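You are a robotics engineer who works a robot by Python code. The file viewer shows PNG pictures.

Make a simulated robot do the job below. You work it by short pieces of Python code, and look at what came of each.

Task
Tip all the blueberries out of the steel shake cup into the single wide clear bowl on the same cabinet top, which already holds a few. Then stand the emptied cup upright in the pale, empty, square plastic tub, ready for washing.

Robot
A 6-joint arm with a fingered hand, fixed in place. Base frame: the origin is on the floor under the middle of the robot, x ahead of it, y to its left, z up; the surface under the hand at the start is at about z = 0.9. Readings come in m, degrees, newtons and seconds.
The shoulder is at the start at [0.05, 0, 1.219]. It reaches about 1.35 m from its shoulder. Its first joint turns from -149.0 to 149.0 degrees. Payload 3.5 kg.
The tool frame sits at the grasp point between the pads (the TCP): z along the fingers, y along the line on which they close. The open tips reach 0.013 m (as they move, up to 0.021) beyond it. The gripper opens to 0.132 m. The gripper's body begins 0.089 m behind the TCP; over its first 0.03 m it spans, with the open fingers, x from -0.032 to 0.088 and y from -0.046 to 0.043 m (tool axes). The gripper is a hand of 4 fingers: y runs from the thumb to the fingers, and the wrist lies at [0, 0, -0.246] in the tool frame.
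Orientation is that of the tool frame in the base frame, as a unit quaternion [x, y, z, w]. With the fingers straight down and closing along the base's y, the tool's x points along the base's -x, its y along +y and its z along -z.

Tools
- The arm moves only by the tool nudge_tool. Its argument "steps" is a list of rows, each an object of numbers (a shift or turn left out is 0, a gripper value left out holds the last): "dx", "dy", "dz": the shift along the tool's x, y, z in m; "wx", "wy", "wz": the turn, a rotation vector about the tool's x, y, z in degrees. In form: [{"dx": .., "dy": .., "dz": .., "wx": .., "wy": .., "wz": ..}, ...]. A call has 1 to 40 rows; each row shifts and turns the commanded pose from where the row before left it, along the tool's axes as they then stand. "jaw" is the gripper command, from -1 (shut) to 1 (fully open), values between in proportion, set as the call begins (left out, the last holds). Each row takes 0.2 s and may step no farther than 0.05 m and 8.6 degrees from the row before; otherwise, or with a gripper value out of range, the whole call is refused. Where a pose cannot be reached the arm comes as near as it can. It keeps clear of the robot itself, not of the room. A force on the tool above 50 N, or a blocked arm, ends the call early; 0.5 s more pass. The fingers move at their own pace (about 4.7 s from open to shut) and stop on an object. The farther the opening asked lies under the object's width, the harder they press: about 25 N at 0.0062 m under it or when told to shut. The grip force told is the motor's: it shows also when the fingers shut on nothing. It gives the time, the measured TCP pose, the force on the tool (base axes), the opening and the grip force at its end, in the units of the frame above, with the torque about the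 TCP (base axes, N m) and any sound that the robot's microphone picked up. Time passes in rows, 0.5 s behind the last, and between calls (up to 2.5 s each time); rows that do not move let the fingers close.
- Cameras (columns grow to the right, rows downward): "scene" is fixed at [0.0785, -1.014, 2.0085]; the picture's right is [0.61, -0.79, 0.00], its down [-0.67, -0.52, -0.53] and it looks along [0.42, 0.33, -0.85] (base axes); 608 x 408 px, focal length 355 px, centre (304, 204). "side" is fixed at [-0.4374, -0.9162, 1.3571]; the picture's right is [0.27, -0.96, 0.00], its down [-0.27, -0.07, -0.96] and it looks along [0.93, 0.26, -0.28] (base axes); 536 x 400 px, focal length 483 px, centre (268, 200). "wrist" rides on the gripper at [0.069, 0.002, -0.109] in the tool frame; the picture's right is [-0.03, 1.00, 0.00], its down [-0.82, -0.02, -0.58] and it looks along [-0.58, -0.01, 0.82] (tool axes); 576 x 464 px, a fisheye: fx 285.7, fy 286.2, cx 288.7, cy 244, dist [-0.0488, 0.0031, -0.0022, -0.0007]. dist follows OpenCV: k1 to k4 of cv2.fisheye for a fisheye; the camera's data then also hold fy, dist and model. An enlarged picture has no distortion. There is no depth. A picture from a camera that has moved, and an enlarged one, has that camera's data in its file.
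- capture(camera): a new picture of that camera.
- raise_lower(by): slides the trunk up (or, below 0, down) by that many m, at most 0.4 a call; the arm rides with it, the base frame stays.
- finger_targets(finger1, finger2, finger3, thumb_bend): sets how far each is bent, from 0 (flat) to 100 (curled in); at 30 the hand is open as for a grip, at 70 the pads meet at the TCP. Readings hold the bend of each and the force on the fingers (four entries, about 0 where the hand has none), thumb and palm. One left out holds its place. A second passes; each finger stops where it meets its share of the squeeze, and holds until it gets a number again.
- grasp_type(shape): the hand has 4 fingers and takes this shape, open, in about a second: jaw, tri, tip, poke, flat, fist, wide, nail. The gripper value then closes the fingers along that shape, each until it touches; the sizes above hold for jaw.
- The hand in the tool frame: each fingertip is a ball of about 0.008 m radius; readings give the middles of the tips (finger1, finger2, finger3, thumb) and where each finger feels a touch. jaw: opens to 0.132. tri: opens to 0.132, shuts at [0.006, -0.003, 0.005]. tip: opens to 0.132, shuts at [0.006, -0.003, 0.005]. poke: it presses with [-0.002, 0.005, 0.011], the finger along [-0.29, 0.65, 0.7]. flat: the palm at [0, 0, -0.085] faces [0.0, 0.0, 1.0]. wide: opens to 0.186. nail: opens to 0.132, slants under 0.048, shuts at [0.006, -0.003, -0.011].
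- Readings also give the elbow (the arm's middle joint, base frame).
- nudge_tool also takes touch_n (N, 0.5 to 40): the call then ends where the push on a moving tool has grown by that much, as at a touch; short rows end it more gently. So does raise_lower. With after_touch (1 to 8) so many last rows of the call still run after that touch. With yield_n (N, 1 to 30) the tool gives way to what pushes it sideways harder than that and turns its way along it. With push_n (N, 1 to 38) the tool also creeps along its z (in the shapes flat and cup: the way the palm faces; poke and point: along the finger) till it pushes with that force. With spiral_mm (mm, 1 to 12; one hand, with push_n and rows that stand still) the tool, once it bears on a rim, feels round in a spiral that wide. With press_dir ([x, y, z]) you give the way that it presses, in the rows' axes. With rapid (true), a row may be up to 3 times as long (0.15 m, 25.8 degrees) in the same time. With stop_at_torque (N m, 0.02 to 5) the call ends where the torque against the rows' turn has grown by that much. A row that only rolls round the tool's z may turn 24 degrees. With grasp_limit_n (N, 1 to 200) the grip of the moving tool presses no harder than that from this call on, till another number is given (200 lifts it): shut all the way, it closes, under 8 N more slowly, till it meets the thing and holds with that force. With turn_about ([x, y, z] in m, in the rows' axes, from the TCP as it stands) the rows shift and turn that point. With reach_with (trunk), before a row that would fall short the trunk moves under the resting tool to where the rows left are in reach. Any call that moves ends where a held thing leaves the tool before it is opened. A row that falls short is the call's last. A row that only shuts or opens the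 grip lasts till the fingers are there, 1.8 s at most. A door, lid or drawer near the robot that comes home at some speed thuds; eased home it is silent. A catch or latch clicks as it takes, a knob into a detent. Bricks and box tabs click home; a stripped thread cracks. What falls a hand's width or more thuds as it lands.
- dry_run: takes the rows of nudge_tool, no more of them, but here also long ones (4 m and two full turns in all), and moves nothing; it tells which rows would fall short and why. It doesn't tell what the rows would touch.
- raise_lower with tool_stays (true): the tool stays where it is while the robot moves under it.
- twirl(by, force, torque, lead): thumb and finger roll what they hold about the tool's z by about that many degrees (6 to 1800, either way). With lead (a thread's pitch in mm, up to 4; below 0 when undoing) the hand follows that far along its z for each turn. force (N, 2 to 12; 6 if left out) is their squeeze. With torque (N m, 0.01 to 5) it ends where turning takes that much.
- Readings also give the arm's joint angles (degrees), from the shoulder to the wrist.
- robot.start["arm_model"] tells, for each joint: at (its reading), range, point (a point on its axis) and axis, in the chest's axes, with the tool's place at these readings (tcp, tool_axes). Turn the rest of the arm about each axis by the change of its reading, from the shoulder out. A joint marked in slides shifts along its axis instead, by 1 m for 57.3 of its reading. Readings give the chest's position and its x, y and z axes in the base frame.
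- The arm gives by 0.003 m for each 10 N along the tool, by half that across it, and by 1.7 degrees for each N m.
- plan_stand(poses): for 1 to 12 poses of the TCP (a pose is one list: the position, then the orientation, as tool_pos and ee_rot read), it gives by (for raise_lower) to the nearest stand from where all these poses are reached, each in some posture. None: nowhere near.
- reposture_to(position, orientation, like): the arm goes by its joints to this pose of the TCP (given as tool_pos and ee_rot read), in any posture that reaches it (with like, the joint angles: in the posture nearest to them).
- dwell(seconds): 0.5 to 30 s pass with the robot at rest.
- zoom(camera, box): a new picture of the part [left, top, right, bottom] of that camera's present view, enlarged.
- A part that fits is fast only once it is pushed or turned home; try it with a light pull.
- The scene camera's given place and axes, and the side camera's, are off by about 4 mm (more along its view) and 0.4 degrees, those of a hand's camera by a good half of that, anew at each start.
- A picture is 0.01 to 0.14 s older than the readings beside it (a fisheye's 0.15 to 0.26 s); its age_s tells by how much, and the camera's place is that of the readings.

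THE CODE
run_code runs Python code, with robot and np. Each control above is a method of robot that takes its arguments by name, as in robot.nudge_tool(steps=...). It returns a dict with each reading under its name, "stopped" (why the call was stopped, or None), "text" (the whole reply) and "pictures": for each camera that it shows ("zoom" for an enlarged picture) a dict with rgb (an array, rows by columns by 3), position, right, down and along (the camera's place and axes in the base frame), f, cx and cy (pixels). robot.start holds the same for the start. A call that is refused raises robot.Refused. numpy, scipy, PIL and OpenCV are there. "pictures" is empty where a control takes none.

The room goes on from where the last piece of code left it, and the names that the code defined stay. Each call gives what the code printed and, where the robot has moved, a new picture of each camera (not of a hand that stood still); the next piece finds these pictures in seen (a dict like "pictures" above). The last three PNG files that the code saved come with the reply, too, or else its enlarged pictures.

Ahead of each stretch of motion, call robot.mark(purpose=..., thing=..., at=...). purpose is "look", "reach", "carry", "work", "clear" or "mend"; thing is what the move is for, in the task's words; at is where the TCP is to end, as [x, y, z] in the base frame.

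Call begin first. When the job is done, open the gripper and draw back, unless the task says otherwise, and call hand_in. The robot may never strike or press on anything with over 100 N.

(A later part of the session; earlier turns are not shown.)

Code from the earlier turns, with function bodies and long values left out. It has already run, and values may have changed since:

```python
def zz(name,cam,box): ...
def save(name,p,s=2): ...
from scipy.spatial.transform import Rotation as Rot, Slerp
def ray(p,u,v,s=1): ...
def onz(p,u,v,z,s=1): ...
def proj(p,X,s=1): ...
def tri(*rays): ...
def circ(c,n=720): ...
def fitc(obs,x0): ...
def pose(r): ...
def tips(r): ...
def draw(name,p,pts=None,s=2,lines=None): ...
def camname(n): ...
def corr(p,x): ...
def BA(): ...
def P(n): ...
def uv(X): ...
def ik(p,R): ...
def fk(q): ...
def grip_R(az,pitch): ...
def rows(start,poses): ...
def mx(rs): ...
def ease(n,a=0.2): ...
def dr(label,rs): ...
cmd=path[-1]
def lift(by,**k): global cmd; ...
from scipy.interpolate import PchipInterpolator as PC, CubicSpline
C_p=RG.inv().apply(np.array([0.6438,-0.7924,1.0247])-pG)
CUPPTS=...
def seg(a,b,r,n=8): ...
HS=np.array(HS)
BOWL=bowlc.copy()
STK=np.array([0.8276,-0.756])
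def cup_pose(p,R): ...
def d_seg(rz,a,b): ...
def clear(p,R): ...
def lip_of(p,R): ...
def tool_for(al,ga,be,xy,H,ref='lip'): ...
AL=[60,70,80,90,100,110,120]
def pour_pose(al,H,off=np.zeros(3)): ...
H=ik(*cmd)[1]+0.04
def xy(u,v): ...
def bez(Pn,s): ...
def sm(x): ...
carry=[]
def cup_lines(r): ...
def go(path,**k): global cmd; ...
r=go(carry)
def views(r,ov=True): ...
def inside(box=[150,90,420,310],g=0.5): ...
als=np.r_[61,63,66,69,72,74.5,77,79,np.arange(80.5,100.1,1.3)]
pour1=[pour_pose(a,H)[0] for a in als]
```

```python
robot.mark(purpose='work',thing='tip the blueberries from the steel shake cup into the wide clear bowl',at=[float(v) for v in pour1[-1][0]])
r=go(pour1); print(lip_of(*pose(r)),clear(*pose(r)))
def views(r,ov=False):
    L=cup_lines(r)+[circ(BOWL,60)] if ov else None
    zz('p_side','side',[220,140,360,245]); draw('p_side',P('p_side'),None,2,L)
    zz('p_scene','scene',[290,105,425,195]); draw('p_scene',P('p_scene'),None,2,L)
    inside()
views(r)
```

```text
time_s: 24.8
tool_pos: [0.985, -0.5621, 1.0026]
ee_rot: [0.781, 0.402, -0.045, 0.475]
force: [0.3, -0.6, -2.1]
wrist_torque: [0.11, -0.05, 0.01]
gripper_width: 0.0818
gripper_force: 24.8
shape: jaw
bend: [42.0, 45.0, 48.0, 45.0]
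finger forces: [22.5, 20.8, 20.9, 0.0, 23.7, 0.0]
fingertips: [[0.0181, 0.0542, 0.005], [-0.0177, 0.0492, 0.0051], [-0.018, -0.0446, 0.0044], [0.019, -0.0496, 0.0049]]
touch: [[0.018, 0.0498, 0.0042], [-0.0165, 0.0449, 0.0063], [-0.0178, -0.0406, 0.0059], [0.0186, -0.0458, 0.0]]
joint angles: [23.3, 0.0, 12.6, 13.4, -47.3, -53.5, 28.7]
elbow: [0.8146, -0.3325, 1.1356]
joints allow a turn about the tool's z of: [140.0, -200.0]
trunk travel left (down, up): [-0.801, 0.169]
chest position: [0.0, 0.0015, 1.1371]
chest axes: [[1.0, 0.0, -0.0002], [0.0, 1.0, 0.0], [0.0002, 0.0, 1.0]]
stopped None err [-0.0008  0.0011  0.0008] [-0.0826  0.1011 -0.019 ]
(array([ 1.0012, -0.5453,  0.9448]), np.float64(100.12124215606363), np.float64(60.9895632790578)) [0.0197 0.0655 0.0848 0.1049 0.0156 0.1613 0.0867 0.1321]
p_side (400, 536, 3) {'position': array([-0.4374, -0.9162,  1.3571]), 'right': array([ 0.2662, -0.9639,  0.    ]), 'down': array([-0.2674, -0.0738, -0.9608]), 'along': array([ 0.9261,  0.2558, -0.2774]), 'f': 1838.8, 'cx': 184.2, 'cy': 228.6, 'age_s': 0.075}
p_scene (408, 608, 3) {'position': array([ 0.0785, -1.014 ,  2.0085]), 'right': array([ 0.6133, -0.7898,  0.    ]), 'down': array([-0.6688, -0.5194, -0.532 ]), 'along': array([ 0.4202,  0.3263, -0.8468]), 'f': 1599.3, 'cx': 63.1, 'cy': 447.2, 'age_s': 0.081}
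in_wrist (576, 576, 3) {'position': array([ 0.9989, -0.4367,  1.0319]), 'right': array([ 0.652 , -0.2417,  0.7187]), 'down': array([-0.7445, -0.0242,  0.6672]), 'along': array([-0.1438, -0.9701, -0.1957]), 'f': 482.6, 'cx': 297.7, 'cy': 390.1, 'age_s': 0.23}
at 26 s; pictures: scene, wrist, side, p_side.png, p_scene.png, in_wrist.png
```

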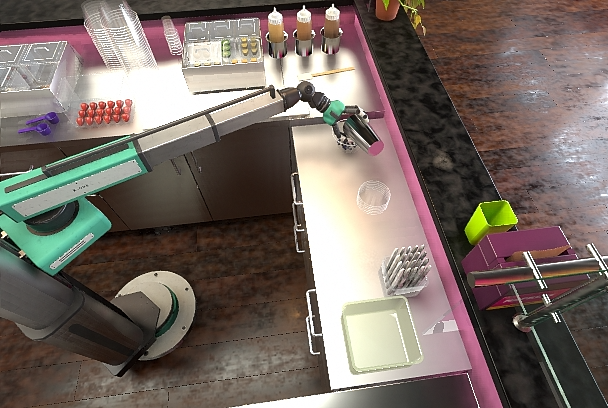

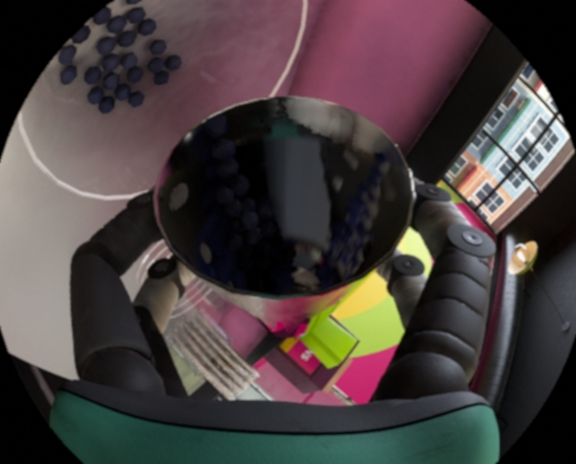

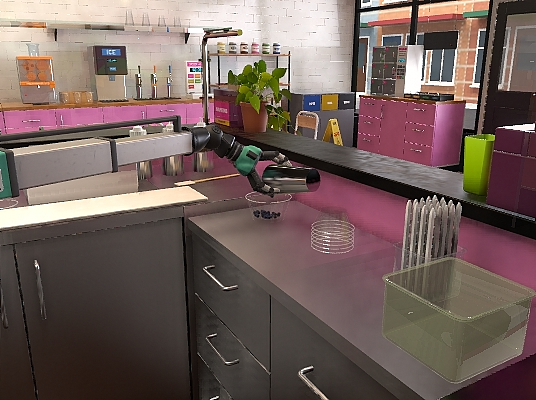

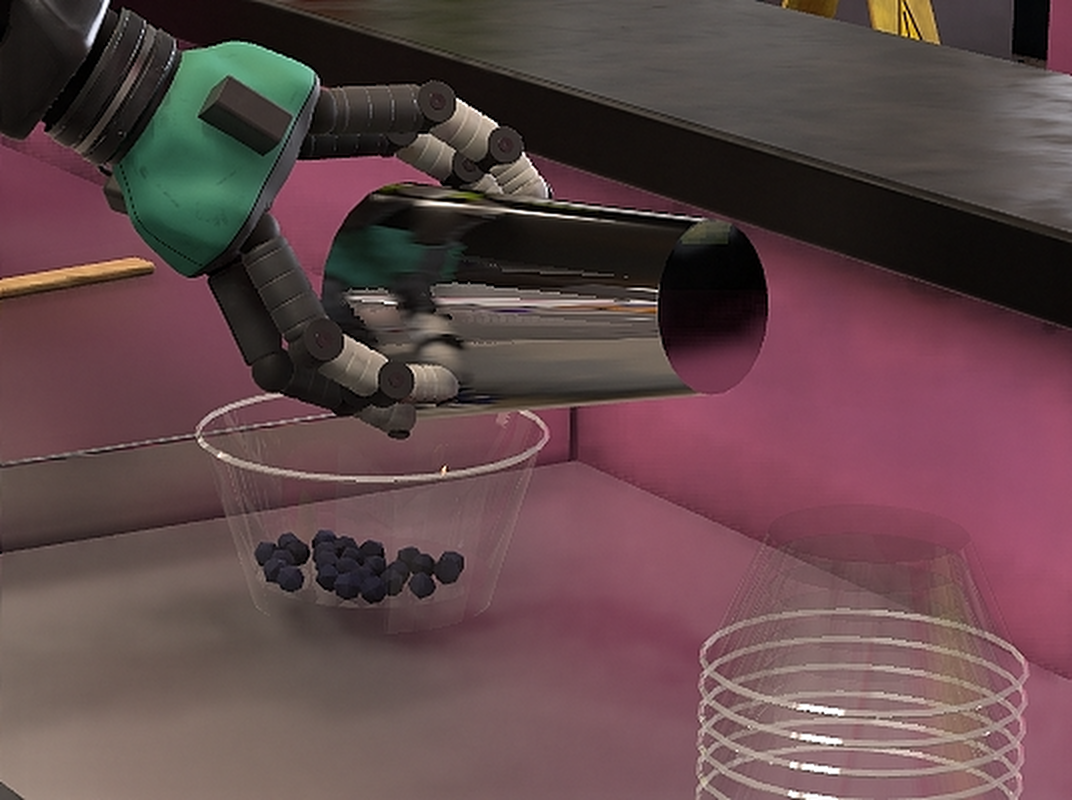

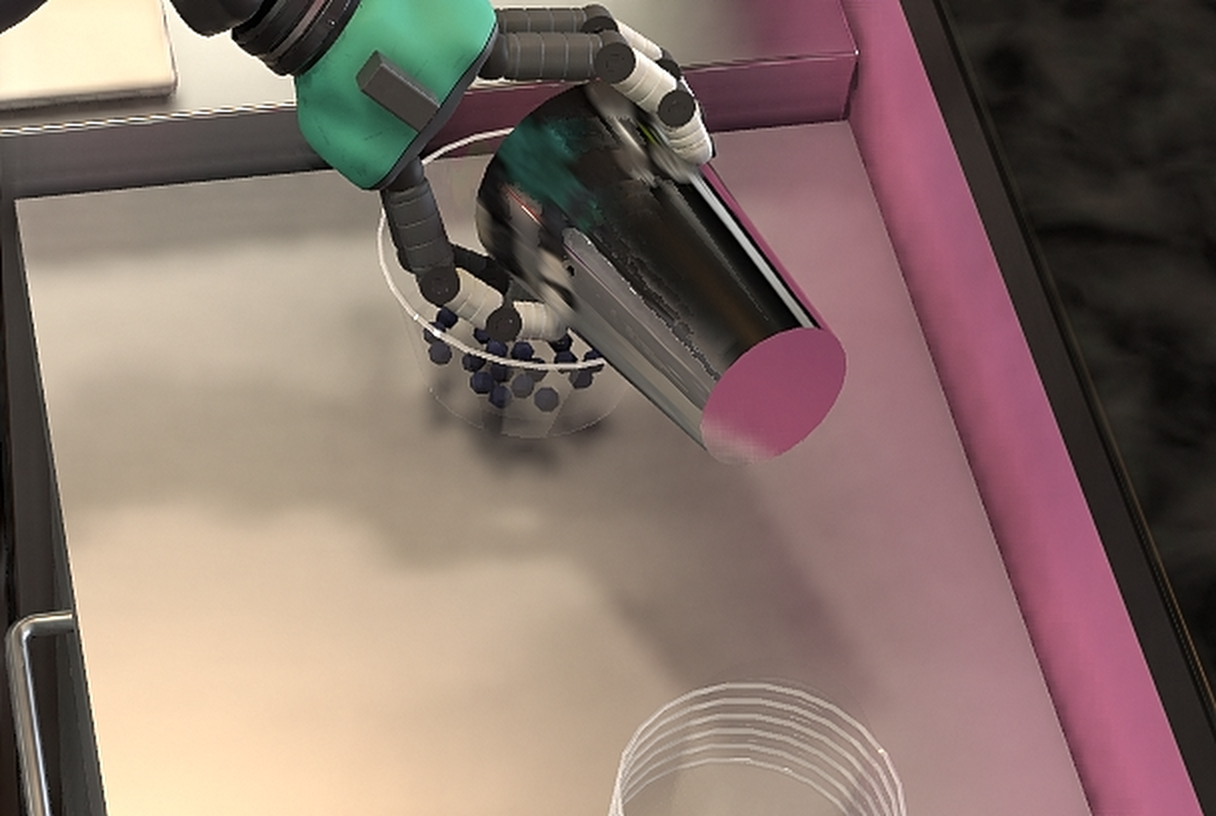

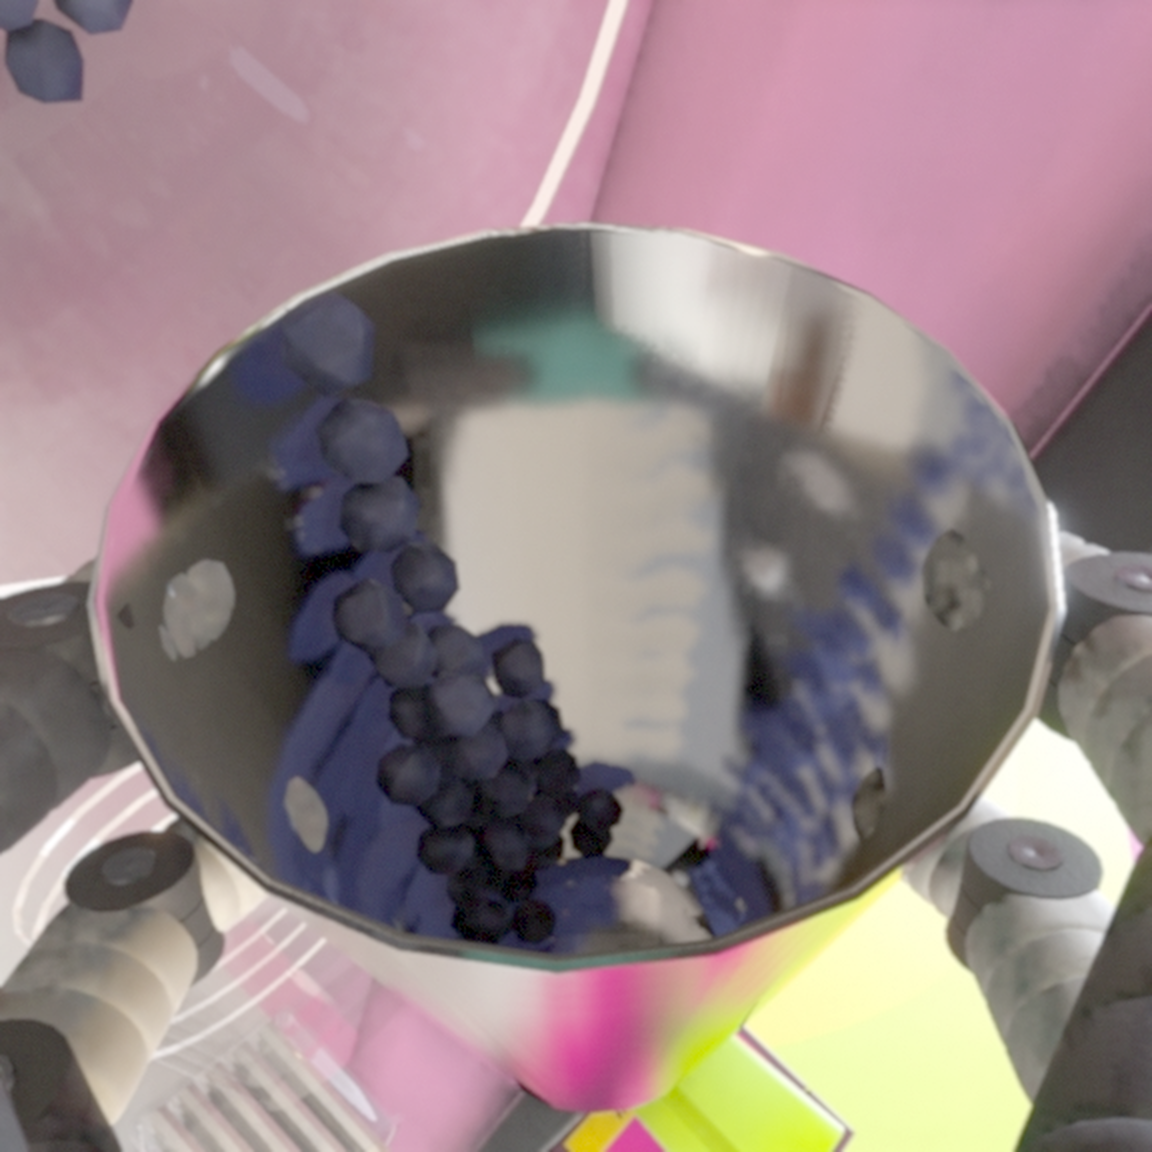

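```python
f_z=PC(AL,[.982,.968,.957,.949,.944,.940,.942]); f_d=PC(AL,[.038,.035,.033,.032,.031,.029,.026])
als=np.linspace(100,120,29)[1:]
pour2=[pour_pose(a,H)[0] for a in als]
for a,ps in list(zip(als,pour2))[3::4]: print(round(a),round(pour_pose(a,H)[1]),ik(*ps).round(2),clear(*ps).round(3))
rs=rows(cmd,pour2); print(mx(rs))
tx=robot.dry_run(steps=rs)['text']; print(tx)
if tx.startswith('every row') and min(clear(*ps).min() for ps in pour2)>0.012:
    robot.mark(purpose='work',thing='tip the blueberries from the steel shake cup into the wide clear bowl',at=[float(v) for v in pour2[-1][0]])
    r=go(pour2); print(lip_of(*pose(r)),clear(*pose(r))); views(r)
```

```text
103 47 [ 22.97   1.14   0.94 -48.2  -54.91  25.77] [0.019 0.07  0.083 0.101 0.016 0.163 0.087 0.13 ]
106 49 [ 22.48   1.14   0.95 -49.22 -56.79  22.9 ] [0.02  0.075 0.081 0.099 0.017 0.165 0.088 0.13 ]
109 53 [ 21.96   1.14   0.96 -50.36 -58.87  20.01] [0.021 0.081 0.08  0.096 0.019 0.168 0.089 0.129]
111 56 [ 21.43   1.14   0.96 -51.62 -60.97  17.07] [0.023 0.088 0.08  0.094 0.021 0.172 0.092 0.129]
114 60 [ 20.86   1.14   0.97 -52.94 -63.41  13.94] [0.026 0.097 0.08  0.092 0.024 0.175 0.095 0.129]
117 65 [ 20.23   1.14   0.98 -54.39 -66.47  10.55] [0.029 0.106 0.081 0.09  0.028 0.18  0.099 0.128]
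120 71 [ 19.52   1.14   1.   -56.02 -70.64   6.77] [0.032 0.116 0.082 0.089 0.033 0.186 0.105 0.127]
(np.float64(0.0012360790560654105), np.float64(1.6721609790501069), 28)
every row is in reach
fingertips at the last pose, as now bent (base frame): [[1.062, -0.544, 1.004], [1.047, -0.562, 1.032], [0.957, -0.551, 1.005], [0.964, -0.531, 0.974]]
time_s: 34.4
tool_pos: [1.0067, -0.5425, 1.0051]
ee_rot: [0.696, 0.526, -0.273, 0.406]
force: [-0.8, -0.4, -1.5]
wrist_torque: [0.07, 0.0, -0.01]
gripper_width: 0.0818
gripper_force: 24.7
shape: jaw
bend: [42.0, 45.0, 48.0, 45.0]
finger forces: [22.4, 21.0, 20.4, 0.0, 23.4, 0.1]
fingertips: [[0.0181, 0.0542, 0.005], [-0.0177, 0.0492, 0.0051], [-0.018, -0.0446, 0.0044], [0.019, -0.0496, 0.0049]]
touch: [[0.018, 0.0485, 0.0036], [-0.0171, 0.0455, 0.0063], [-0.0183, -0.0395, 0.0065], [0.0192, -0.0456, -0.0003]]
joint angles: [19.4, 0.0, 14.5, 15.3, -56.4, -70.9, 6.9]
elbow: [0.8987, -0.3, 1.1367]
joints allow a turn about the tool's z of: [160.0, -180.0]
trunk travel left (down, up): [-0.801, 0.169]
chest position: [0.0013, -0.0009, 1.1354]
chest axes: [[1.0, 0.0, -0.0003], [0.0, 1.0, 0.0], [0.0003, 0.0, 1.0]]
stopped None err [ 0.001   0.0008 -0.001 ] [-0.4065  0.279  -0.0895]
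(array([ 1.0104, -0.5438,  0.941 ]), np.float64(120.47034309567681), np.float64(72.99671271398782)) [0.0318 0.1171 0.081  0.0887 0.0329 0.1871 0.1038 0.1268]
p_side (400, 536, 3) {'position': array([-0.4374, -0.9162,  1.3571]), 'right': array([ 0.2662, -0.9639,  0.    ]), 'down': array([-0.2674, -0.0738, -0.9608]), 'along': array([ 0.9261,  0.2558, -0.2774]), 'f': 1838.8, 'cx': 184.2, 'cy': 228.6, 'age_s': 0.071}
p_scene (408, 608, 3) {'position': array([ 0.0785, -1.014 ,  2.0085]), 'right': array([ 0.6133, -0.7898,  0.    ]), 'down': array([-0.6688, -0.5194, -0.532 ]), 'along': array([ 0.4202,  0.3263, -0.8468]), 'f': 1599.3, 'cx': 63.1, 'cy': 447.2, 'age_s': 0.077}
in_wrist (576, 576, 3) {'position': array([ 1.0232, -0.4153,  1.007 ]), 'right': array([ 0.9446, -0.1311,  0.301 ]), 'down': array([-0.2929,  0.0776,  0.953 ]), 'along': array([-0.1483, -0.9884,  0.0348]), 'f': 482.6, 'cx': 297.7, 'cy': 390.1, 'age_s': 0.233}
at 34 s; pictures: scene, wrist, side, p_side.png, p_scene.png, in_wrist.png
```

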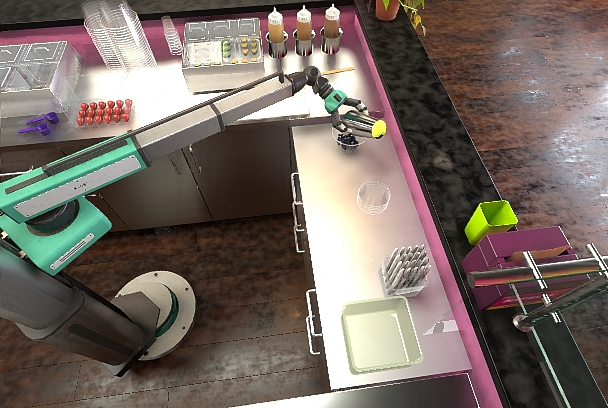

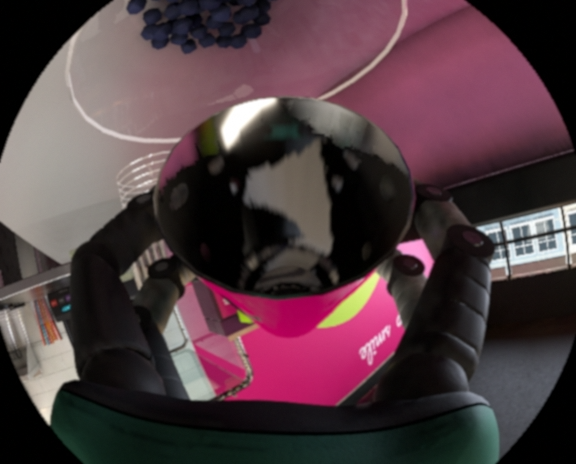

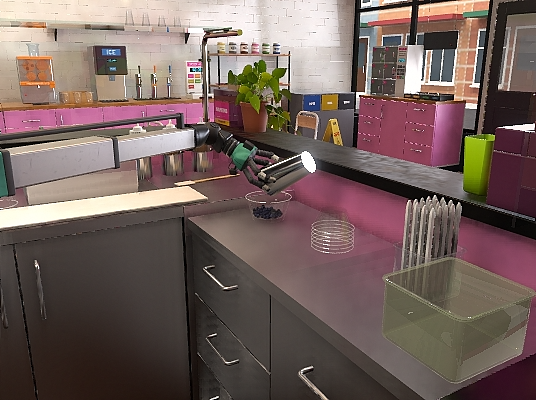

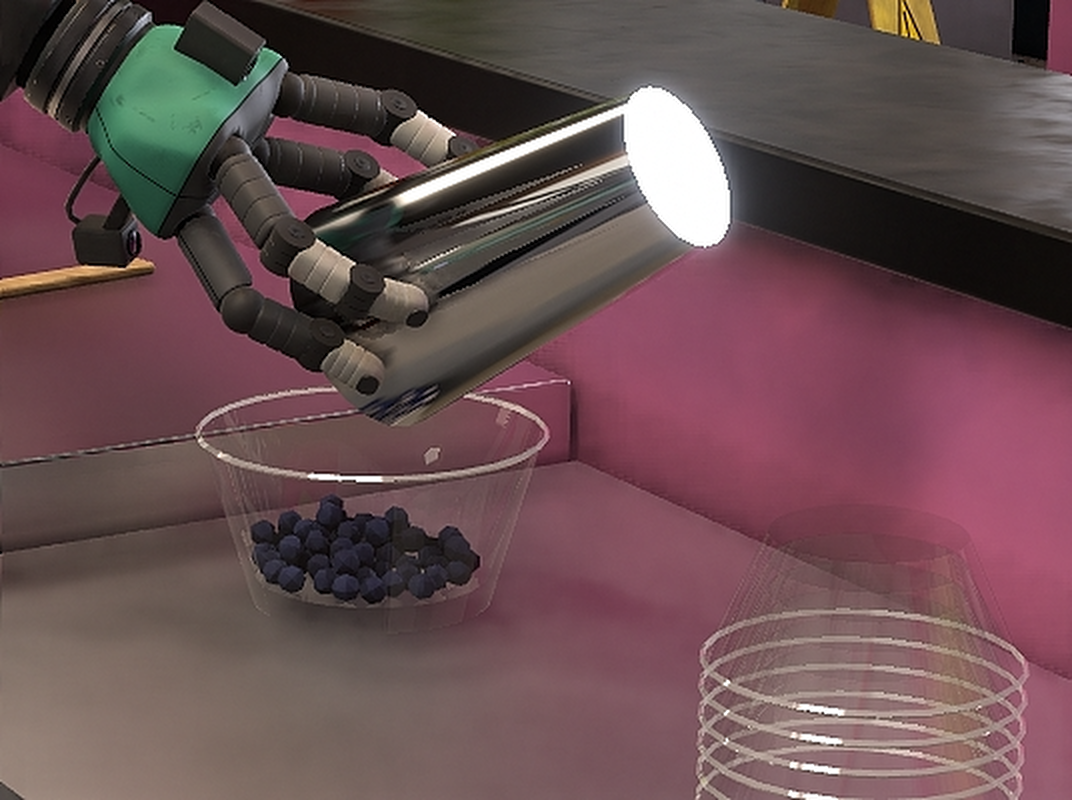

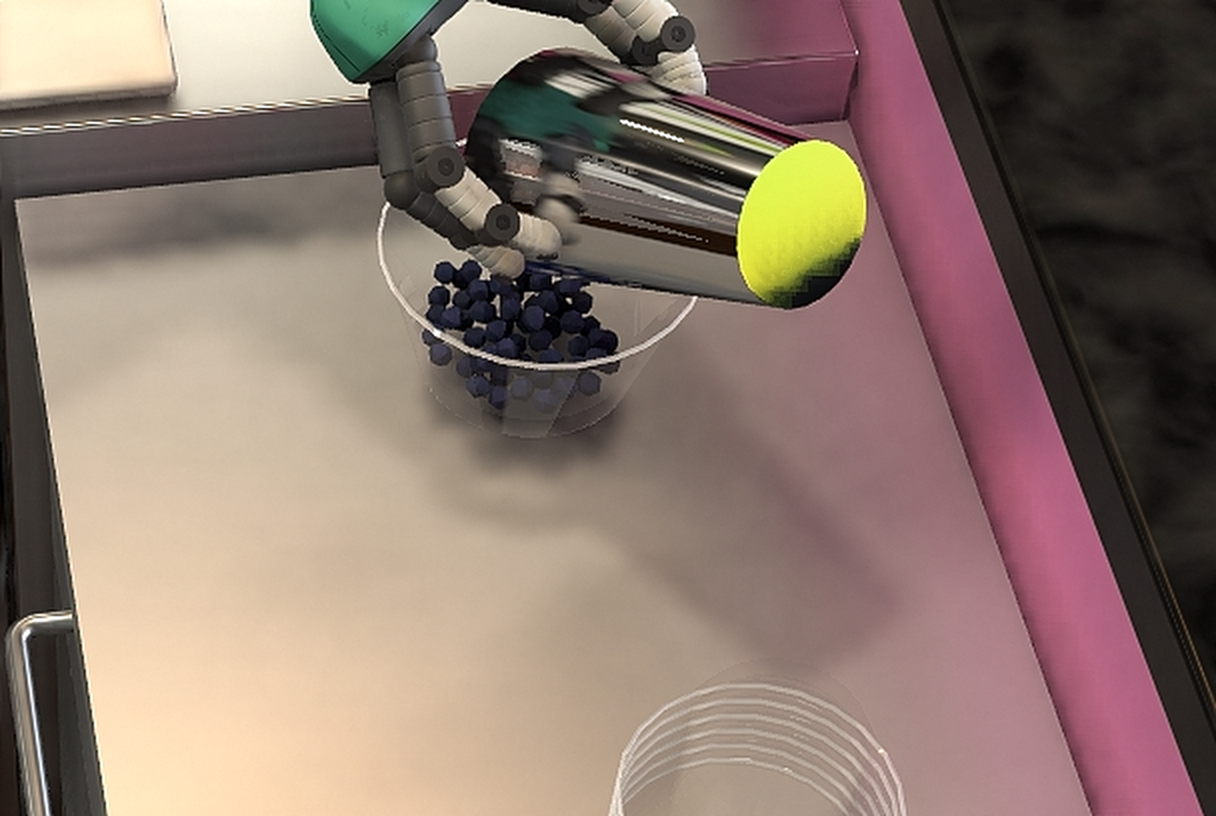

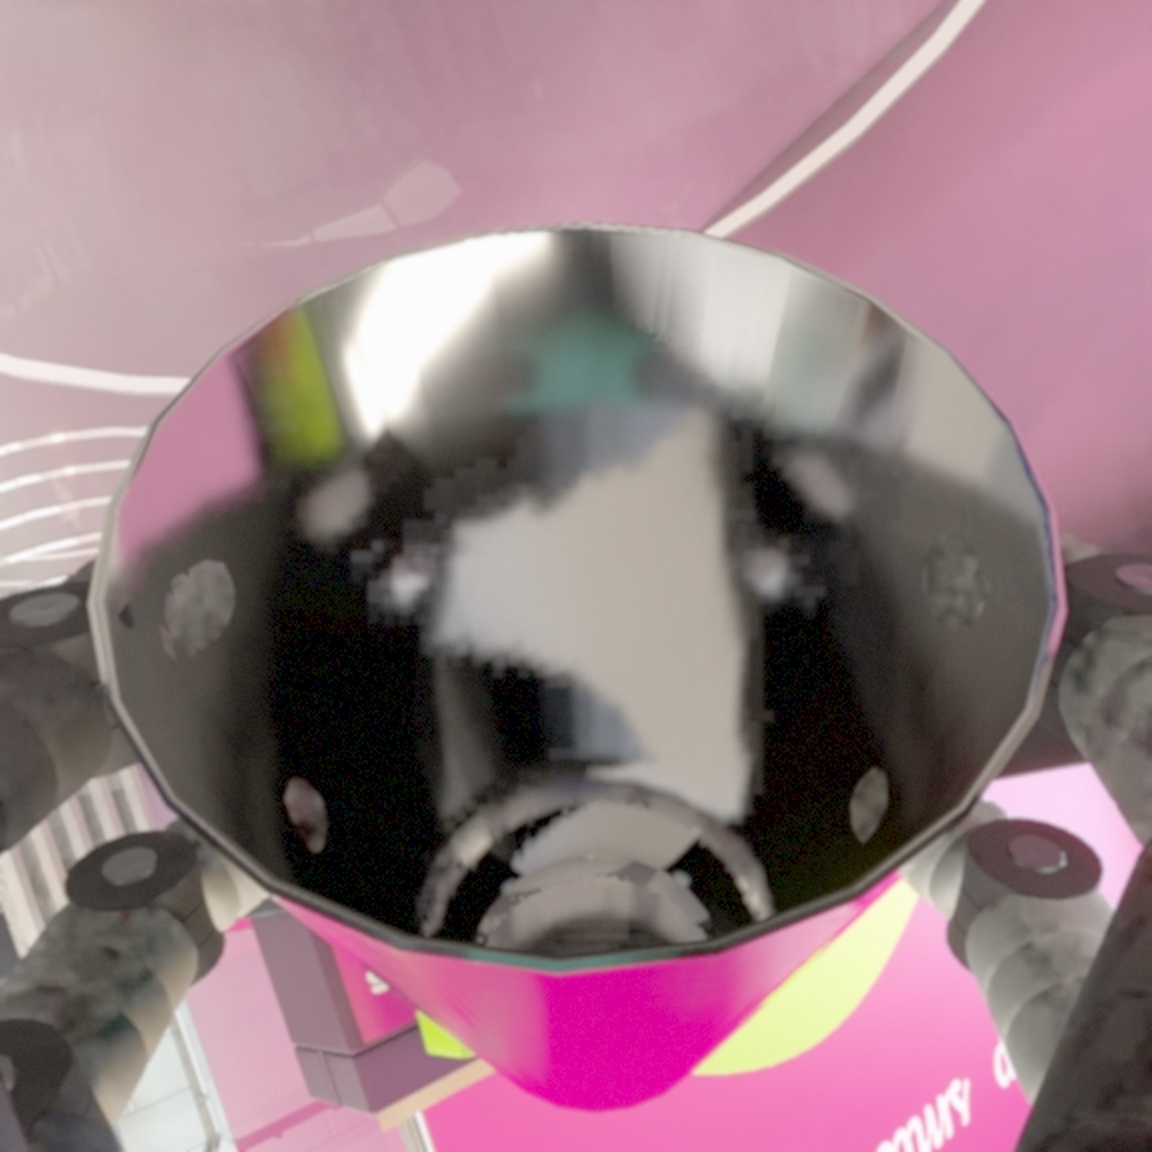

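```python
TUB=xy(-0.448,1.009); UP=0.11; H2=H+UP
azt=np.degrees(np.arctan2(TUB[1],TUB[0]-.05))
pt=tool_for(0,azt+90,0,TUB,H2,'c'); qt=ik(*pt)
st=(cmd[0]+[0,0,UP],cmd[1]); qs=ik(*st); print(qs,qt)
def dbox(Xuv,lo,hi): return np.linalg.norm(np.maximum(0,np.maximum(np.array(lo)-Xuv,Xuv-np.array(hi))),axis=1)
def clear2(p,R,hs=HS,cup=True):
    c,Rc=cup_pose(p,R); out=[]
    for X,rad in((c+Rc.apply(CUPPTS),0),(p+R.apply(hs[:,:3]),hs[:,3]))[(0 if cup else 1):]:
        U=uv(X.T).T
        ds=np.min(dbox(U,[-.32,1.082,.86],[-.24,1.175,1.072])-rad)
        dt=min(np.min(dbox(U,lo+[.86],hi+[.98])-rad) for lo,hi in(([-.546,.91],[-.35,.92]),([-.546,1.098],[-.35,1.108]),([-.546,.91],[-.534,1.108]),([-.361,.91],[-.35,1.108])))
        out+=[ds,dt]
    return np.array(out)
back=[]
n=32
for s,w in zip(ease(n,0.25),np.r_[ease(n-9,0.2),np.ones(9)]):
    q=qs+(qt-qs)*np.r_[s,s,s,w,w,w]
    q[2]=bez([[qs[2]],[0.78],[0.60],[qt[2]]],s)[0]
    ps=fk(q); back.append(ps); print(q.round(2),round(lip_of(*ps)[1]),uv(cup_pose(*ps)[0]).round(3),clear(*ps).round(2),clear2(*ps).round(3))
print(mx(rows(st,back)))
pd_=(pt[0]-[0,0,.15],pt[1]); print('down',pd_[0],clear2(*pd_))
HO=np.vstack([HS]+[seg([X,sg*.058,-.048],[X,sg*.07,-.015],.011)+seg([X,sg*.07,-.015],[X,sg*.0745,.005],.009) for X in(-.018,.018) for sg in(-1,1)])
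print('open',clear2(*pd_,HO,False))
```

```text
[ 19.5213   1.246    1.0007 -56.0222 -70.6434   6.7653] [ 71.2781   1.246    0.8576  -0.2624 -25.2074  90.1208]
[ 19.72   1.25   1.   -55.54 -70.25   7.49] 119 [0.349 1.087 1.094] [0.12 0.18 0.19 0.09 0.14 0.22 0.21 0.13] [0.446 0.576 0.518 0.64 ]
[ 20.29   1.25   0.99 -54.15 -69.12   9.57] 117 [0.342 1.086 1.092] [0.12 0.17 0.19 0.09 0.13 0.21 0.21 0.13] [0.435 0.563 0.511 0.632]
[ 21.23   1.25   0.98 -52.02 -67.38  12.75] 114 [0.331 1.084 1.088] [0.11 0.15 0.18 0.1  0.12 0.19 0.2  0.13] [0.417 0.544 0.499 0.619]
[ 22.48   1.25   0.96 -49.39 -65.24  16.68] 110 [0.316 1.081 1.085] [0.1  0.12 0.18 0.11 0.12 0.18 0.19 0.14] [0.395 0.52  0.483 0.602]
[ 24.01   1.25   0.94 -46.56 -62.94  20.9 ] 105 [0.296 1.076 1.083] [0.1  0.1  0.17 0.12 0.11 0.16 0.18 0.14] [0.37  0.493 0.465 0.582]
[ 25.75   1.25   0.92 -43.73 -60.63  25.14] 99 [0.271 1.069 1.082] [0.1  0.07 0.17 0.14 0.11 0.14 0.18 0.15] [0.343 0.464 0.444 0.558]
[ 27.64   1.25   0.9  -40.89 -58.31  29.39] 94 [0.245 1.061 1.082] [0.1  0.06 0.17 0.15 0.12 0.12 0.17 0.16] [0.317 0.435 0.421 0.534]
[ 29.6    1.25   0.88 -38.05 -56.    33.63] 88 [0.217 1.052 1.083] [0.12 0.04 0.17 0.17 0.13 0.11 0.17 0.17] [0.294 0.408 0.4   0.51 ]
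[ 31.58   1.25   0.86 -35.22 -53.69  37.87] 82 [0.19  1.043 1.085] [0.13 0.03 0.17 0.18 0.15 0.1  0.17 0.18] [0.264 0.383 0.369 0.488]
[ 33.56   1.25   0.84 -32.38 -51.38  42.11] 76 [0.163 1.035 1.089] [0.15 0.03 0.15 0.19 0.16 0.1  0.17 0.19] [0.238 0.359 0.338 0.465]
[ 35.53   1.25   0.82 -29.54 -49.07  46.35] 70 [0.137 1.026 1.093] [0.17 0.04 0.14 0.2  0.18 0.1  0.18 0.21] [0.216 0.332 0.309 0.435]
[ 37.51   1.25   0.8  -26.71 -46.76  50.59] 63 [0.111 1.018 1.098] [0.19 0.05 0.13 0.21 0.2  0.1  0.18 0.22] [0.199 0.307 0.283 0.407]
[ 39.49   1.25   0.79 -23.87 -44.44  54.83] 57 [0.085 1.011 1.104] [0.22 0.06 0.12 0.22 0.22 0.1  0.18 0.23] [0.185 0.286 0.258 0.381]
[ 41.46   1.25   0.77 -21.03 -42.13  59.07] 50 [0.059 1.004 1.111] [0.24 0.07 0.12 0.22 0.24 0.1  0.18 0.24] [0.175 0.267 0.236 0.355]
[ 43.44   1.25   0.76 -18.2  -39.82  63.31] 44 [0.033 0.998 1.119] [0.27 0.08 0.11 0.23 0.26 0.11 0.19 0.25] [0.167 0.25  0.216 0.331]
[ 45.42   1.25   0.75 -15.36 -37.51  67.55] 37 [0.006 0.993 1.126] [0.29 0.09 0.11 0.23 0.28 0.11 0.19 0.26] [0.159 0.235 0.197 0.308]
[ 47.39   1.25   0.74 -12.52 -35.2   71.79] 30 [-0.021  0.988  1.135] [0.32 0.11 0.11 0.24 0.31 0.12 0.2  0.27] [0.152 0.222 0.181 0.286]
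[ 49.37   1.25   0.74  -9.69 -32.89  76.03] 23 [-0.049  0.985  1.144] [0.35 0.12 0.12 0.24 0.33 0.14 0.21 0.27] [0.144 0.209 0.166 0.265]
[ 51.35   1.25   0.73  -6.86 -30.59  80.25] 16 [-0.078  0.982  1.152] [0.37 0.14 0.12 0.24 0.36 0.15 0.22 0.28] [0.134 0.197 0.153 0.245]
[ 53.32   1.25   0.73  -4.24 -28.45  84.18] 10 [-0.108  0.98   1.161] [0.39 0.15 0.13 0.24 0.38 0.17 0.24 0.28] [0.119 0.183 0.141 0.225]
[ 55.3    1.25   0.73  -2.12 -26.72  87.35] 5 [-0.14   0.979  1.168] [0.41 0.17 0.14 0.25 0.41 0.19 0.24 0.27] [0.1   0.165 0.132 0.205]
[ 57.27   1.25   0.74  -0.74 -25.59  89.41] 1 [-0.172  0.978  1.172] [0.43 0.18 0.15 0.25 0.43 0.21 0.25 0.27] [0.082 0.142 0.126 0.185]
[ 59.25   1.25   0.74  -0.26 -25.21  90.12] 0 [-0.207  0.978  1.174] [0.46 0.21 0.15 0.25 0.46 0.23 0.25 0.27] [0.068 0.112 0.126 0.165]
code15:36: RuntimeWarning: invalid value encountered in arccos
  return c+RR*g,np.degrees(np.arccos(a[2])),np.degrees(np.arctan2(a[1],a[0]))
Traceback (most recent call last):
  File "code22", line 19, in <module>
    ps=fk(q); back.append(ps); print(q.round(2),round(lip_of(*ps)[1]),uv(cup_pose(*ps)[0]).round(3),clear(*ps).round(2),clear2(*ps).round(3))
                                                ~~~~~^^^^^^^^^^^^^^^^
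ValueError: cannot convert float NaN to integer
at 34 s; pictures: none, as the robot has not moved
```

```python
def tilt(p,R): return np.degrees(np.arccos(np.clip(cup_pose(p,R)[1].apply([0,0,1])[2],-1,1)))
back=[]
for s,w in zip(ease(n,0.25),np.r_[ease(n-8,0.2),np.ones(8)]):
    q=qs+(qt-qs)*np.r_[s,s,s,w,w,w]
    q[2]=bez([[qs[2]],[0.77],[0.61],[qt[2]]],s)[0]
    ps=fk(q); back.append(ps); print(round(tilt(*ps)),uv(cup_pose(*ps)[0]).round(3),clear(*ps).min().round(3),clear2(*ps).round(3))
print(mx(rows(st,back)))
pd_=(pt[0]-[0,0,.15],pt[1]); print('down',pd_[0],clear2(*pd_))
HO=np.vstack([HS]+[seg([X,sg*.058,-.048],[X,sg*.07,-.015],.011)+seg([X,sg*.07,-.015],[X,sg*.0745,.005],.009) for X in(-.018,.018) for sg in(-1,1)])
print('open',clear2(*pd_,HO,False))
print('stack top px',[ (z,proj(P('p_side'),np.r_[STK,z],2)) for z in (.95,.96,.97)])
```

```text
119 [0.349 1.086 1.094] 0.09 [0.446 0.575 0.518 0.64 ]
117 [0.341 1.085 1.092] 0.094 [0.434 0.563 0.51  0.631]
114 [0.33  1.083 1.089] 0.101 [0.416 0.543 0.497 0.617]
110 [0.313 1.079 1.086] 0.104 [0.393 0.519 0.481 0.6  ]
106 [0.292 1.073 1.083] 0.099 [0.367 0.491 0.461 0.578]
101 [0.267 1.066 1.082] 0.077 [0.339 0.461 0.439 0.554]
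95 [0.24  1.057 1.082] 0.059 [0.312 0.431 0.416 0.529]
90 [0.212 1.048 1.083] 0.046 [0.288 0.402 0.395 0.504]
84 [0.184 1.038 1.084] 0.039 [0.26  0.377 0.365 0.481]
78 [0.158 1.03  1.087] 0.039 [0.232 0.353 0.334 0.46 ]
73 [0.131 1.021 1.091] 0.044 [0.21  0.327 0.306 0.431]
67 [0.105 1.013 1.096] 0.052 [0.192 0.301 0.279 0.403]
60 [0.08  1.006 1.101] 0.061 [0.179 0.278 0.255 0.377]
54 [0.054 0.999 1.107] 0.072 [0.168 0.258 0.233 0.351]
48 [0.028 0.994 1.114] 0.084 [0.16  0.24  0.212 0.327]
41 [0.002 0.989 1.121] 0.097 [0.152 0.224 0.194 0.303]
35 [-0.025  0.985  1.129] 0.112 [0.145 0.209 0.178 0.281]
28 [-0.052  0.982  1.137] 0.115 [0.138 0.195 0.163 0.26 ]
22 [-0.08   0.98   1.145] 0.119 [0.128 0.182 0.15  0.239]
15 [-0.11   0.979  1.154] 0.125 [0.115 0.168 0.138 0.22 ]
9 [-0.141  0.979  1.162] 0.133 [0.098 0.153 0.129 0.2  ]
4 [-0.173  0.98   1.168] 0.141 [0.08  0.133 0.125 0.182]
1 [-0.207  0.98   1.172] 0.146 [0.066 0.108 0.124 0.164]
0 [-0.243  0.982  1.174] 0.149 [0.059 0.077 0.109 0.147]
0 [-0.279  0.984  1.174] 0.149 [0.057 0.046 0.097 0.137]
0 [-0.315  0.988  1.174] 0.149 [0.053 0.029 0.092 0.134]
0 [-0.35   0.992  1.174] 0.149 [0.053 0.029 0.087 0.137]
0 [-0.382  0.997  1.174] 0.149 [0.064 0.029 0.083 0.135]
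0 [-0.41   1.002  1.174] 0.149 [0.079 0.031 0.088 0.134]
0 [-0.43   1.006  1.174] 0.149 [0.093 0.044 0.094 0.136]
0 [-0.444  1.008  1.174] 0.149 [0.103 0.055 0.098 0.138]
0 [-0.448  1.009  1.174] 0.149 [0.106 0.058 0.1   0.14 ]
(np.float64(0.036410411259880586), np.float64(7.633449612046254), 32)
down [ 0.3963 -1.0234  0.9911] [0.0977 0.0399 0.0784 0.0037]
open [ 0.0618 -0.0007]
stack top px [(0.95, array([[868.3512, 571.3255]])), (0.96, array([[869.4383, 544.8009]])), (0.97, array([[870.5299, 518.1656]]))]
at 34 s; pictures: none, as the robot has not moved
```

```python
def box_pts(): return [[X,Y,Zz,.002] for X in(-.053,) for Y in(-.012,0,.012) for Zz in np.linspace(-.143,-.106,8)]
HS2=np.vstack([HS[:-8],box_pts()])
HO2=np.vstack([HS2]+[seg([X,sg*.061,-.048],[X,sg*.067,-.015],.011)+seg([X,sg*.067,-.015],[X,sg*.068,.005],.009) for X in(-.018,.018) for sg in(-1,1)])
res=[]
for az in(-50,-60,-71,-80):
    for du in(-.01,0,.01):
        for dv in(-.02,-.01,0):
            ps=tool_for(0,az+90,0,xy(-.448+du,1.009+dv),H2-.15,'c')
            res.append((az,du,dv,clear2(*ps,HS2)[1],clear2(*ps,HS2)[3],clear2(*ps,HO2,False)[1]))
print(np.array(res))
```

```text
[[-50.      -0.01    -0.02     0.023    0.0047   0.0019]
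 [-50.      -0.01    -0.01     0.0299   0.0093   0.0019]
 [-50.      -0.01     0.       0.0299   0.0114   0.0019]
 [-50.       0.      -0.02     0.023    0.0047   0.0047]
 [-50.       0.      -0.01     0.0329   0.0093   0.0051]
 [-50.       0.       0.       0.0399   0.0126   0.0051]
 [-50.       0.01    -0.02     0.023    0.0033  -0.0049]
 [-50.       0.01    -0.01     0.0309   0.0033  -0.0049]
 [-50.       0.01     0.       0.0309   0.0033  -0.0049]
 [-60.      -0.01    -0.02     0.023    0.0021   0.0018]
 [-60.      -0.01    -0.01     0.0299   0.0054   0.0054]
 [-60.      -0.01     0.       0.0299   0.0107   0.0056]
 [-60.       0.      -0.02     0.023    0.0021   0.0018]
 [-60.       0.      -0.01     0.0329   0.0054   0.0024]
 [-60.       0.       0.       0.0399   0.0069   0.0024]
 [-60.       0.01    -0.02     0.023   -0.0008  -0.0075]
 [-60.       0.01    -0.01     0.0309  -0.0008  -0.0075]
 [-60.       0.01     0.       0.0309  -0.0008  -0.0075]
 [-71.      -0.01    -0.02     0.023   -0.0011  -0.002 ]
 [-71.      -0.01    -0.01     0.0299   0.0034   0.003 ]
 [-71.      -0.01     0.       0.0299   0.0071   0.0071]
 [-71.       0.      -0.02     0.023   -0.0011  -0.002 ]
 [-71.       0.      -0.01     0.0329   0.0034   0.0008]
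 [-71.       0.       0.       0.0399   0.0037   0.0008]
 [-71.       0.01    -0.02     0.023   -0.0028  -0.0079]
 [-71.       0.01    -0.01     0.0309  -0.0028  -0.0079]
 [-71.       0.01     0.       0.0309  -0.0028  -0.0079]
 [-80.      -0.01    -0.02     0.023   -0.0032  -0.0049]
 [-80.      -0.01    -0.01     0.0299   0.0016   0.0006]
 [-80.      -0.01     0.       0.0299   0.0053   0.0053]
 [-80.       0.      -0.02     0.023   -0.0032  -0.0049]
 [-80.       0.      -0.01     0.0329   0.0016   0.0006]
 [-80.       0.       0.       0.0399   0.0027   0.0007]
 [-80.       0.01    -0.02     0.023   -0.0032  -0.0068]
 [-80.       0.01    -0.01     0.0309  -0.0031  -0.0068]
 [-80.       0.01     0.       0.0309  -0.0031  -0.0068]]
at 34 s; pictures: none, as the robot has not moved
```

```python
TUB=xy(-0.4505,1.013)
pt=tool_for(0,-46+90,0,TUB,H2,'c'); qt=ik(*pt); print(qt)
pd_=(pt[0]-[0,0,.15],pt[1]); print(clear2(*pd_,HS2),clear2(*pd_,HO2,False))
back=[]
for s,w in zip(ease(n,0.25),np.r_[ease(n-7,0.2),np.ones(7)]):
    q=qs+(qt-qs)*np.r_[s,s,s,w,w,w]
    q[2]=bez([[qs[2]],[0.76],[0.60],[qt[2]]],s)[0]
    ps=fk(q); back.append(ps); print(round(tilt(*ps)),uv(cup_pose(*ps)[0]).round(3),clear(*ps).min().round(3),clear2(*ps).round(3))
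m=mx(rows(st,back)); print(m)
ok=min(min(clear(*ps).min(),clear2(*ps).min()) for ps in back)>0.025 and m[0]<.05 and m[1]<8.55
print(ok)
if ok:
    robot.mark(purpose='carry',thing='emptied steel shake cup to the pale square plastic tub',at=[float(v) for v in pd_[0]])
    r=lift(UP); print(r['tool_pos'],r['stopped'])
    tx=robot.dry_run(steps=rows(cmd,back))['text']; print(tx)
    if tx.startswith('every row') and r['stopped'] is None:
        r=go(back); print(tilt(*pose(r)))
```

```text
[ 77.6802   1.246    0.889   48.1302 -39.65    34.4407]
[0.098  0.0374 0.0911 0.0165] [0.078  0.0078]
119 [0.348 1.086 1.093] 0.09 [0.445 0.575 0.518 0.64 ]
117 [0.341 1.081 1.088] 0.095 [0.433 0.561 0.509 0.63 ]
113 [0.328 1.075 1.08 ] 0.102 [0.414 0.54  0.496 0.614]
108 [0.312 1.066 1.071] 0.089 [0.392 0.515 0.479 0.595]
103 [0.292 1.054 1.062] 0.075 [0.367 0.487 0.46  0.574]
98 [0.268 1.042 1.056] 0.046 [0.342 0.458 0.44  0.55 ]
92 [0.243 1.028 1.051] 0.023 [0.318 0.43  0.42  0.526]
87 [0.218 1.014 1.048] 0.01 [0.296 0.404 0.402 0.503]
81 [0.195 1.001 1.047] 0.012 [0.274 0.38  0.38  0.482]
76 [0.172 0.989 1.047] 0.028 [0.254 0.358 0.355 0.464]
70 [0.151 0.979 1.05 ] 0.044 [0.238 0.337 0.332 0.444]
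65 [0.13  0.969 1.054] 0.058 [0.225 0.318 0.309 0.42 ]
59 [0.109 0.962 1.059] 0.069 [0.216 0.301 0.288 0.397]
53 [0.088 0.956 1.066] 0.078 [0.208 0.285 0.269 0.374]
47 [0.067 0.951 1.074] 0.077 [0.202 0.272 0.25  0.351]
42 [0.045 0.949 1.084] 0.077 [0.196 0.259 0.232 0.329]
36 [0.021 0.948 1.095] 0.08 [0.189 0.246 0.214 0.307]
30 [-0.004  0.949  1.106] 0.086 [0.18  0.233 0.197 0.285]
24 [-0.031  0.951  1.118] 0.093 [0.169 0.22  0.18  0.263]
19 [-0.061  0.955  1.131] 0.103 [0.156 0.205 0.161 0.242]
13 [-0.092  0.96   1.144] 0.115 [0.139 0.188 0.142 0.221]
8 [-0.127  0.965  1.156] 0.128 [0.116 0.167 0.125 0.2  ]
4 [-0.165  0.971  1.165] 0.139 [0.091 0.142 0.112 0.179]
1 [-0.206  0.977  1.171] 0.146 [0.07  0.11  0.108 0.16 ]
0 [-0.248  0.982  1.174] 0.149 [0.059 0.072 0.105 0.143]
0 [-0.291  0.988  1.174] 0.149 [0.053 0.037 0.103 0.134]
0 [-0.333  0.994  1.174] 0.149 [0.048 0.029 0.104 0.135]
0 [-0.371  1.     1.174] 0.149 [0.055 0.029 0.098 0.136]
0 [-0.404  1.005  1.174] 0.149 [0.073 0.03  0.099 0.134]
0 [-0.429  1.01   1.174] 0.149 [0.09  0.043 0.107 0.135]
0 [-0.445  1.012  1.174] 0.149 [0.102 0.056 0.114 0.139]
0 [-0.45   1.013  1.174] 0.149 [0.106 0.056 0.117 0.138]
(np.float64(0.04316305490586546), np.float64(6.93992993617892), 32)
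False
at 34 s; pictures: none, as the robot has not moved
```

```python
def apr(R):
    z=R.as_matrix()[:,2]; az=np.degrees(np.arctan2(z[1],z[0])); pi=np.degrees(np.arcsin(-z[2])); ro=(grip_R(az,pi).inv()*R).as_rotvec(degrees=True)[2]; return np.array([az,pi,ro])
a0,a1=apr(st[1]),apr(pt[1]); print(a0,a1)
c0=uv(cup_pose(*st)[0])[:2]; c1=uv(cup_pose(*pt)[0])[:2]
back=[]; n=32
for s,w in zip(ease(n,0.25),np.r_[ease(n-8,0.2),np.ones(8)]):
    a=a0+(a1-a0)*w; R=grip_R(a[0],a[1])*Rot.from_euler('z',a[2],degrees=True)
    c=xy(*bez([c0,(0.12,0.96),(-0.25,0.94),c1],s)); off=R.apply(C_p)
    ps=(np.array([c[0]-off[0],c[1]-off[1],H2+0.2463*R.as_matrix()[2,2]]),R); back.append(ps)
    print(round(tilt(*ps)),ik(*ps).round(2),clear(*ps).min().round(3),clear2(*ps).min().round(3))
m=mx(rows(st,back)); print(m)
ok=min(min(clear(*ps).min(),clear2(*ps).min()) for ps in back)>0.025 and m[0]<.05 and m[1]<8.55
print(ok)
if ok:
    robot.mark(purpose='carry',thing='emptied steel shake cup to the pale square plastic tub',at=[float(v) for v in pd_[0]])
    r=lift(UP); print(r['tool_pos'],r['stopped'])
    tx=robot.dry_run(steps=rows(cmd,back))['text']; print(tx)
    if tx.startswith('every row') and r['stopped'] is None:
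        r=go(back); print(tilt(*pose(r)))
```

```text
[ -86.5619   31.822  -160.6429] [-46.      25.2071  -0.1692]
120 [ 19.65   1.25   1.   -55.99 -70.26   7.8 ] 0.092 0.446
119 [ 20.04   1.25   0.98 -55.87 -69.13  10.75] 0.101 0.435
116 [ 20.7    1.25   0.97 -55.64 -67.33  15.26] 0.115 0.417
113 [ 21.65   1.25   0.94 -55.26 -65.    20.79] 0.121 0.394
109 [ 22.89   1.25   0.92 -54.69 -62.27  26.64] 0.123 0.367
105 [ 24.43   1.25   0.89 -53.89 -59.31  32.28] 0.116 0.338
100 [ 26.26   1.25   0.86 -52.82 -56.14  37.61] 0.105 0.309
94 [ 28.34   1.25   0.83 -51.4  -52.81  42.58] 0.097 0.28
89 [ 30.62   1.25   0.81 -49.58 -49.37  47.16] 0.093 0.251
83 [ 33.08   1.25   0.79 -47.27 -45.89  51.25] 0.093 0.221
77 [ 35.7    1.25   0.77 -44.34 -42.4   54.73] 0.097 0.193
70 [ 38.48   1.25   0.75 -40.64 -38.98  57.47] 0.103 0.166
64 [ 41.37   1.25   0.74 -36.01 -35.73  59.3 ] 0.112 0.143
57 [ 44.34   1.25   0.73 -30.27 -32.77  60.05] 0.125 0.124
50 [ 47.36   1.25   0.72 -23.29 -30.23  59.59] 0.139 0.11
44 [ 50.39   1.25   0.72 -15.08 -28.28  57.94] 0.153 0.099
37 [ 53.4    1.25   0.72  -5.86 -27.05  55.33] 0.147 0.091
30 [ 56.34   1.25   0.72   3.86 -26.64  52.27] 0.143 0.086
23 [ 59.18   1.25   0.73  13.41 -27.05  49.42] 0.141 0.08
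16 [ 61.9    1.25   0.74  22.17 -28.18  47.35] 0.141 0.073
10 [ 64.45   1.25   0.75  29.52 -29.82  46.11] 0.143 0.069
4 [ 66.8    1.25   0.76  35.17 -31.66  45.3 ] 0.145 0.055
1 [ 68.92   1.25   0.78  39.16 -33.39  44.29] 0.148 0.038
0 [ 70.8    1.25   0.8   41.7  -34.78  42.5 ] 0.149 0.029
0 [ 72.47   1.25   0.81  43.44 -35.91  40.37] 0.149 0.029
0 [ 73.92   1.25   0.83  44.85 -36.92  38.61] 0.149 0.029
0 [ 75.13   1.25   0.85  45.97 -37.79  37.21] 0.149 0.029
0 [ 76.09   1.25   0.86  46.81 -38.48  36.14] 0.149 0.034
0 [ 76.81   1.25   0.87  47.42 -39.01  35.36] 0.149 0.044
0 [ 77.3    1.25   0.88  47.82 -39.37  34.84] 0.149 0.053
0 [ 77.59   1.25   0.89  48.06 -39.58  34.54] 0.149 0.058
0 [ 77.68   1.25   0.89  48.13 -39.65  34.44] 0.149 0.056
(np.float64(0.03354941734071084), np.float64(7.172994244457114), 32)
True
[1.0072, -0.543, 1.1156] None
every row is in reach
fingertips at the last pose, as now bent (base frame): [[0.364, -1.074, 1.155], [0.357, -1.06, 1.123], [0.425, -0.995, 1.123], [0.439, -1.002, 1.156]]
time_s: 43.0
tool_pos: [0.3937, -1.0281, 1.1411]
ee_rot: [0.776, -0.329, 0.495, 0.212]
force: [-0.3, 0.1, -2.3]
wrist_torque: [0.02, 0.02, -0.05]
gripper_width: 0.0818
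gripper_force: 25.4
shape: jaw
bend: [42.0, 45.0, 48.0, 45.0]
finger forces: [23.0, 21.9, 20.6, 0.0, 23.8, 0.0]
fingertips: [[0.0181, 0.0542, 0.005], [-0.0187, 0.0498, 0.0045], [-0.018, -0.0446, 0.0044], [0.019, -0.0496, 0.0049]]
touch: [[0.0173, 0.0492, 0.0034], [-0.0168, 0.0451, 0.0056], [-0.0184, -0.0396, 0.0057], [0.0184, -0.0453, -0.0005]]
joint angles: [77.7, 0.0, 11.4, 12.0, 48.5, -39.6, 34.1]
elbow: [0.2197, -0.7687, 1.2488]
joints allow a turn about the tool's z of: [130.0, -200.0]
trunk travel left (down, up): [-0.911, 0.059]
chest position: [0.0003, -0.0001, 1.2464]
chest axes: [[1.0, 0.0, -0.0001], [0.0, 1.0, 0.0001], [0.0001, -0.0001, 1.0]]
stopped None err [-0.0008  0.0007 -0.    ] [-0.2804 -0.2198 -0.1432]
0.35628893269927503
at 43 s; pictures: scene, wrist, side
```

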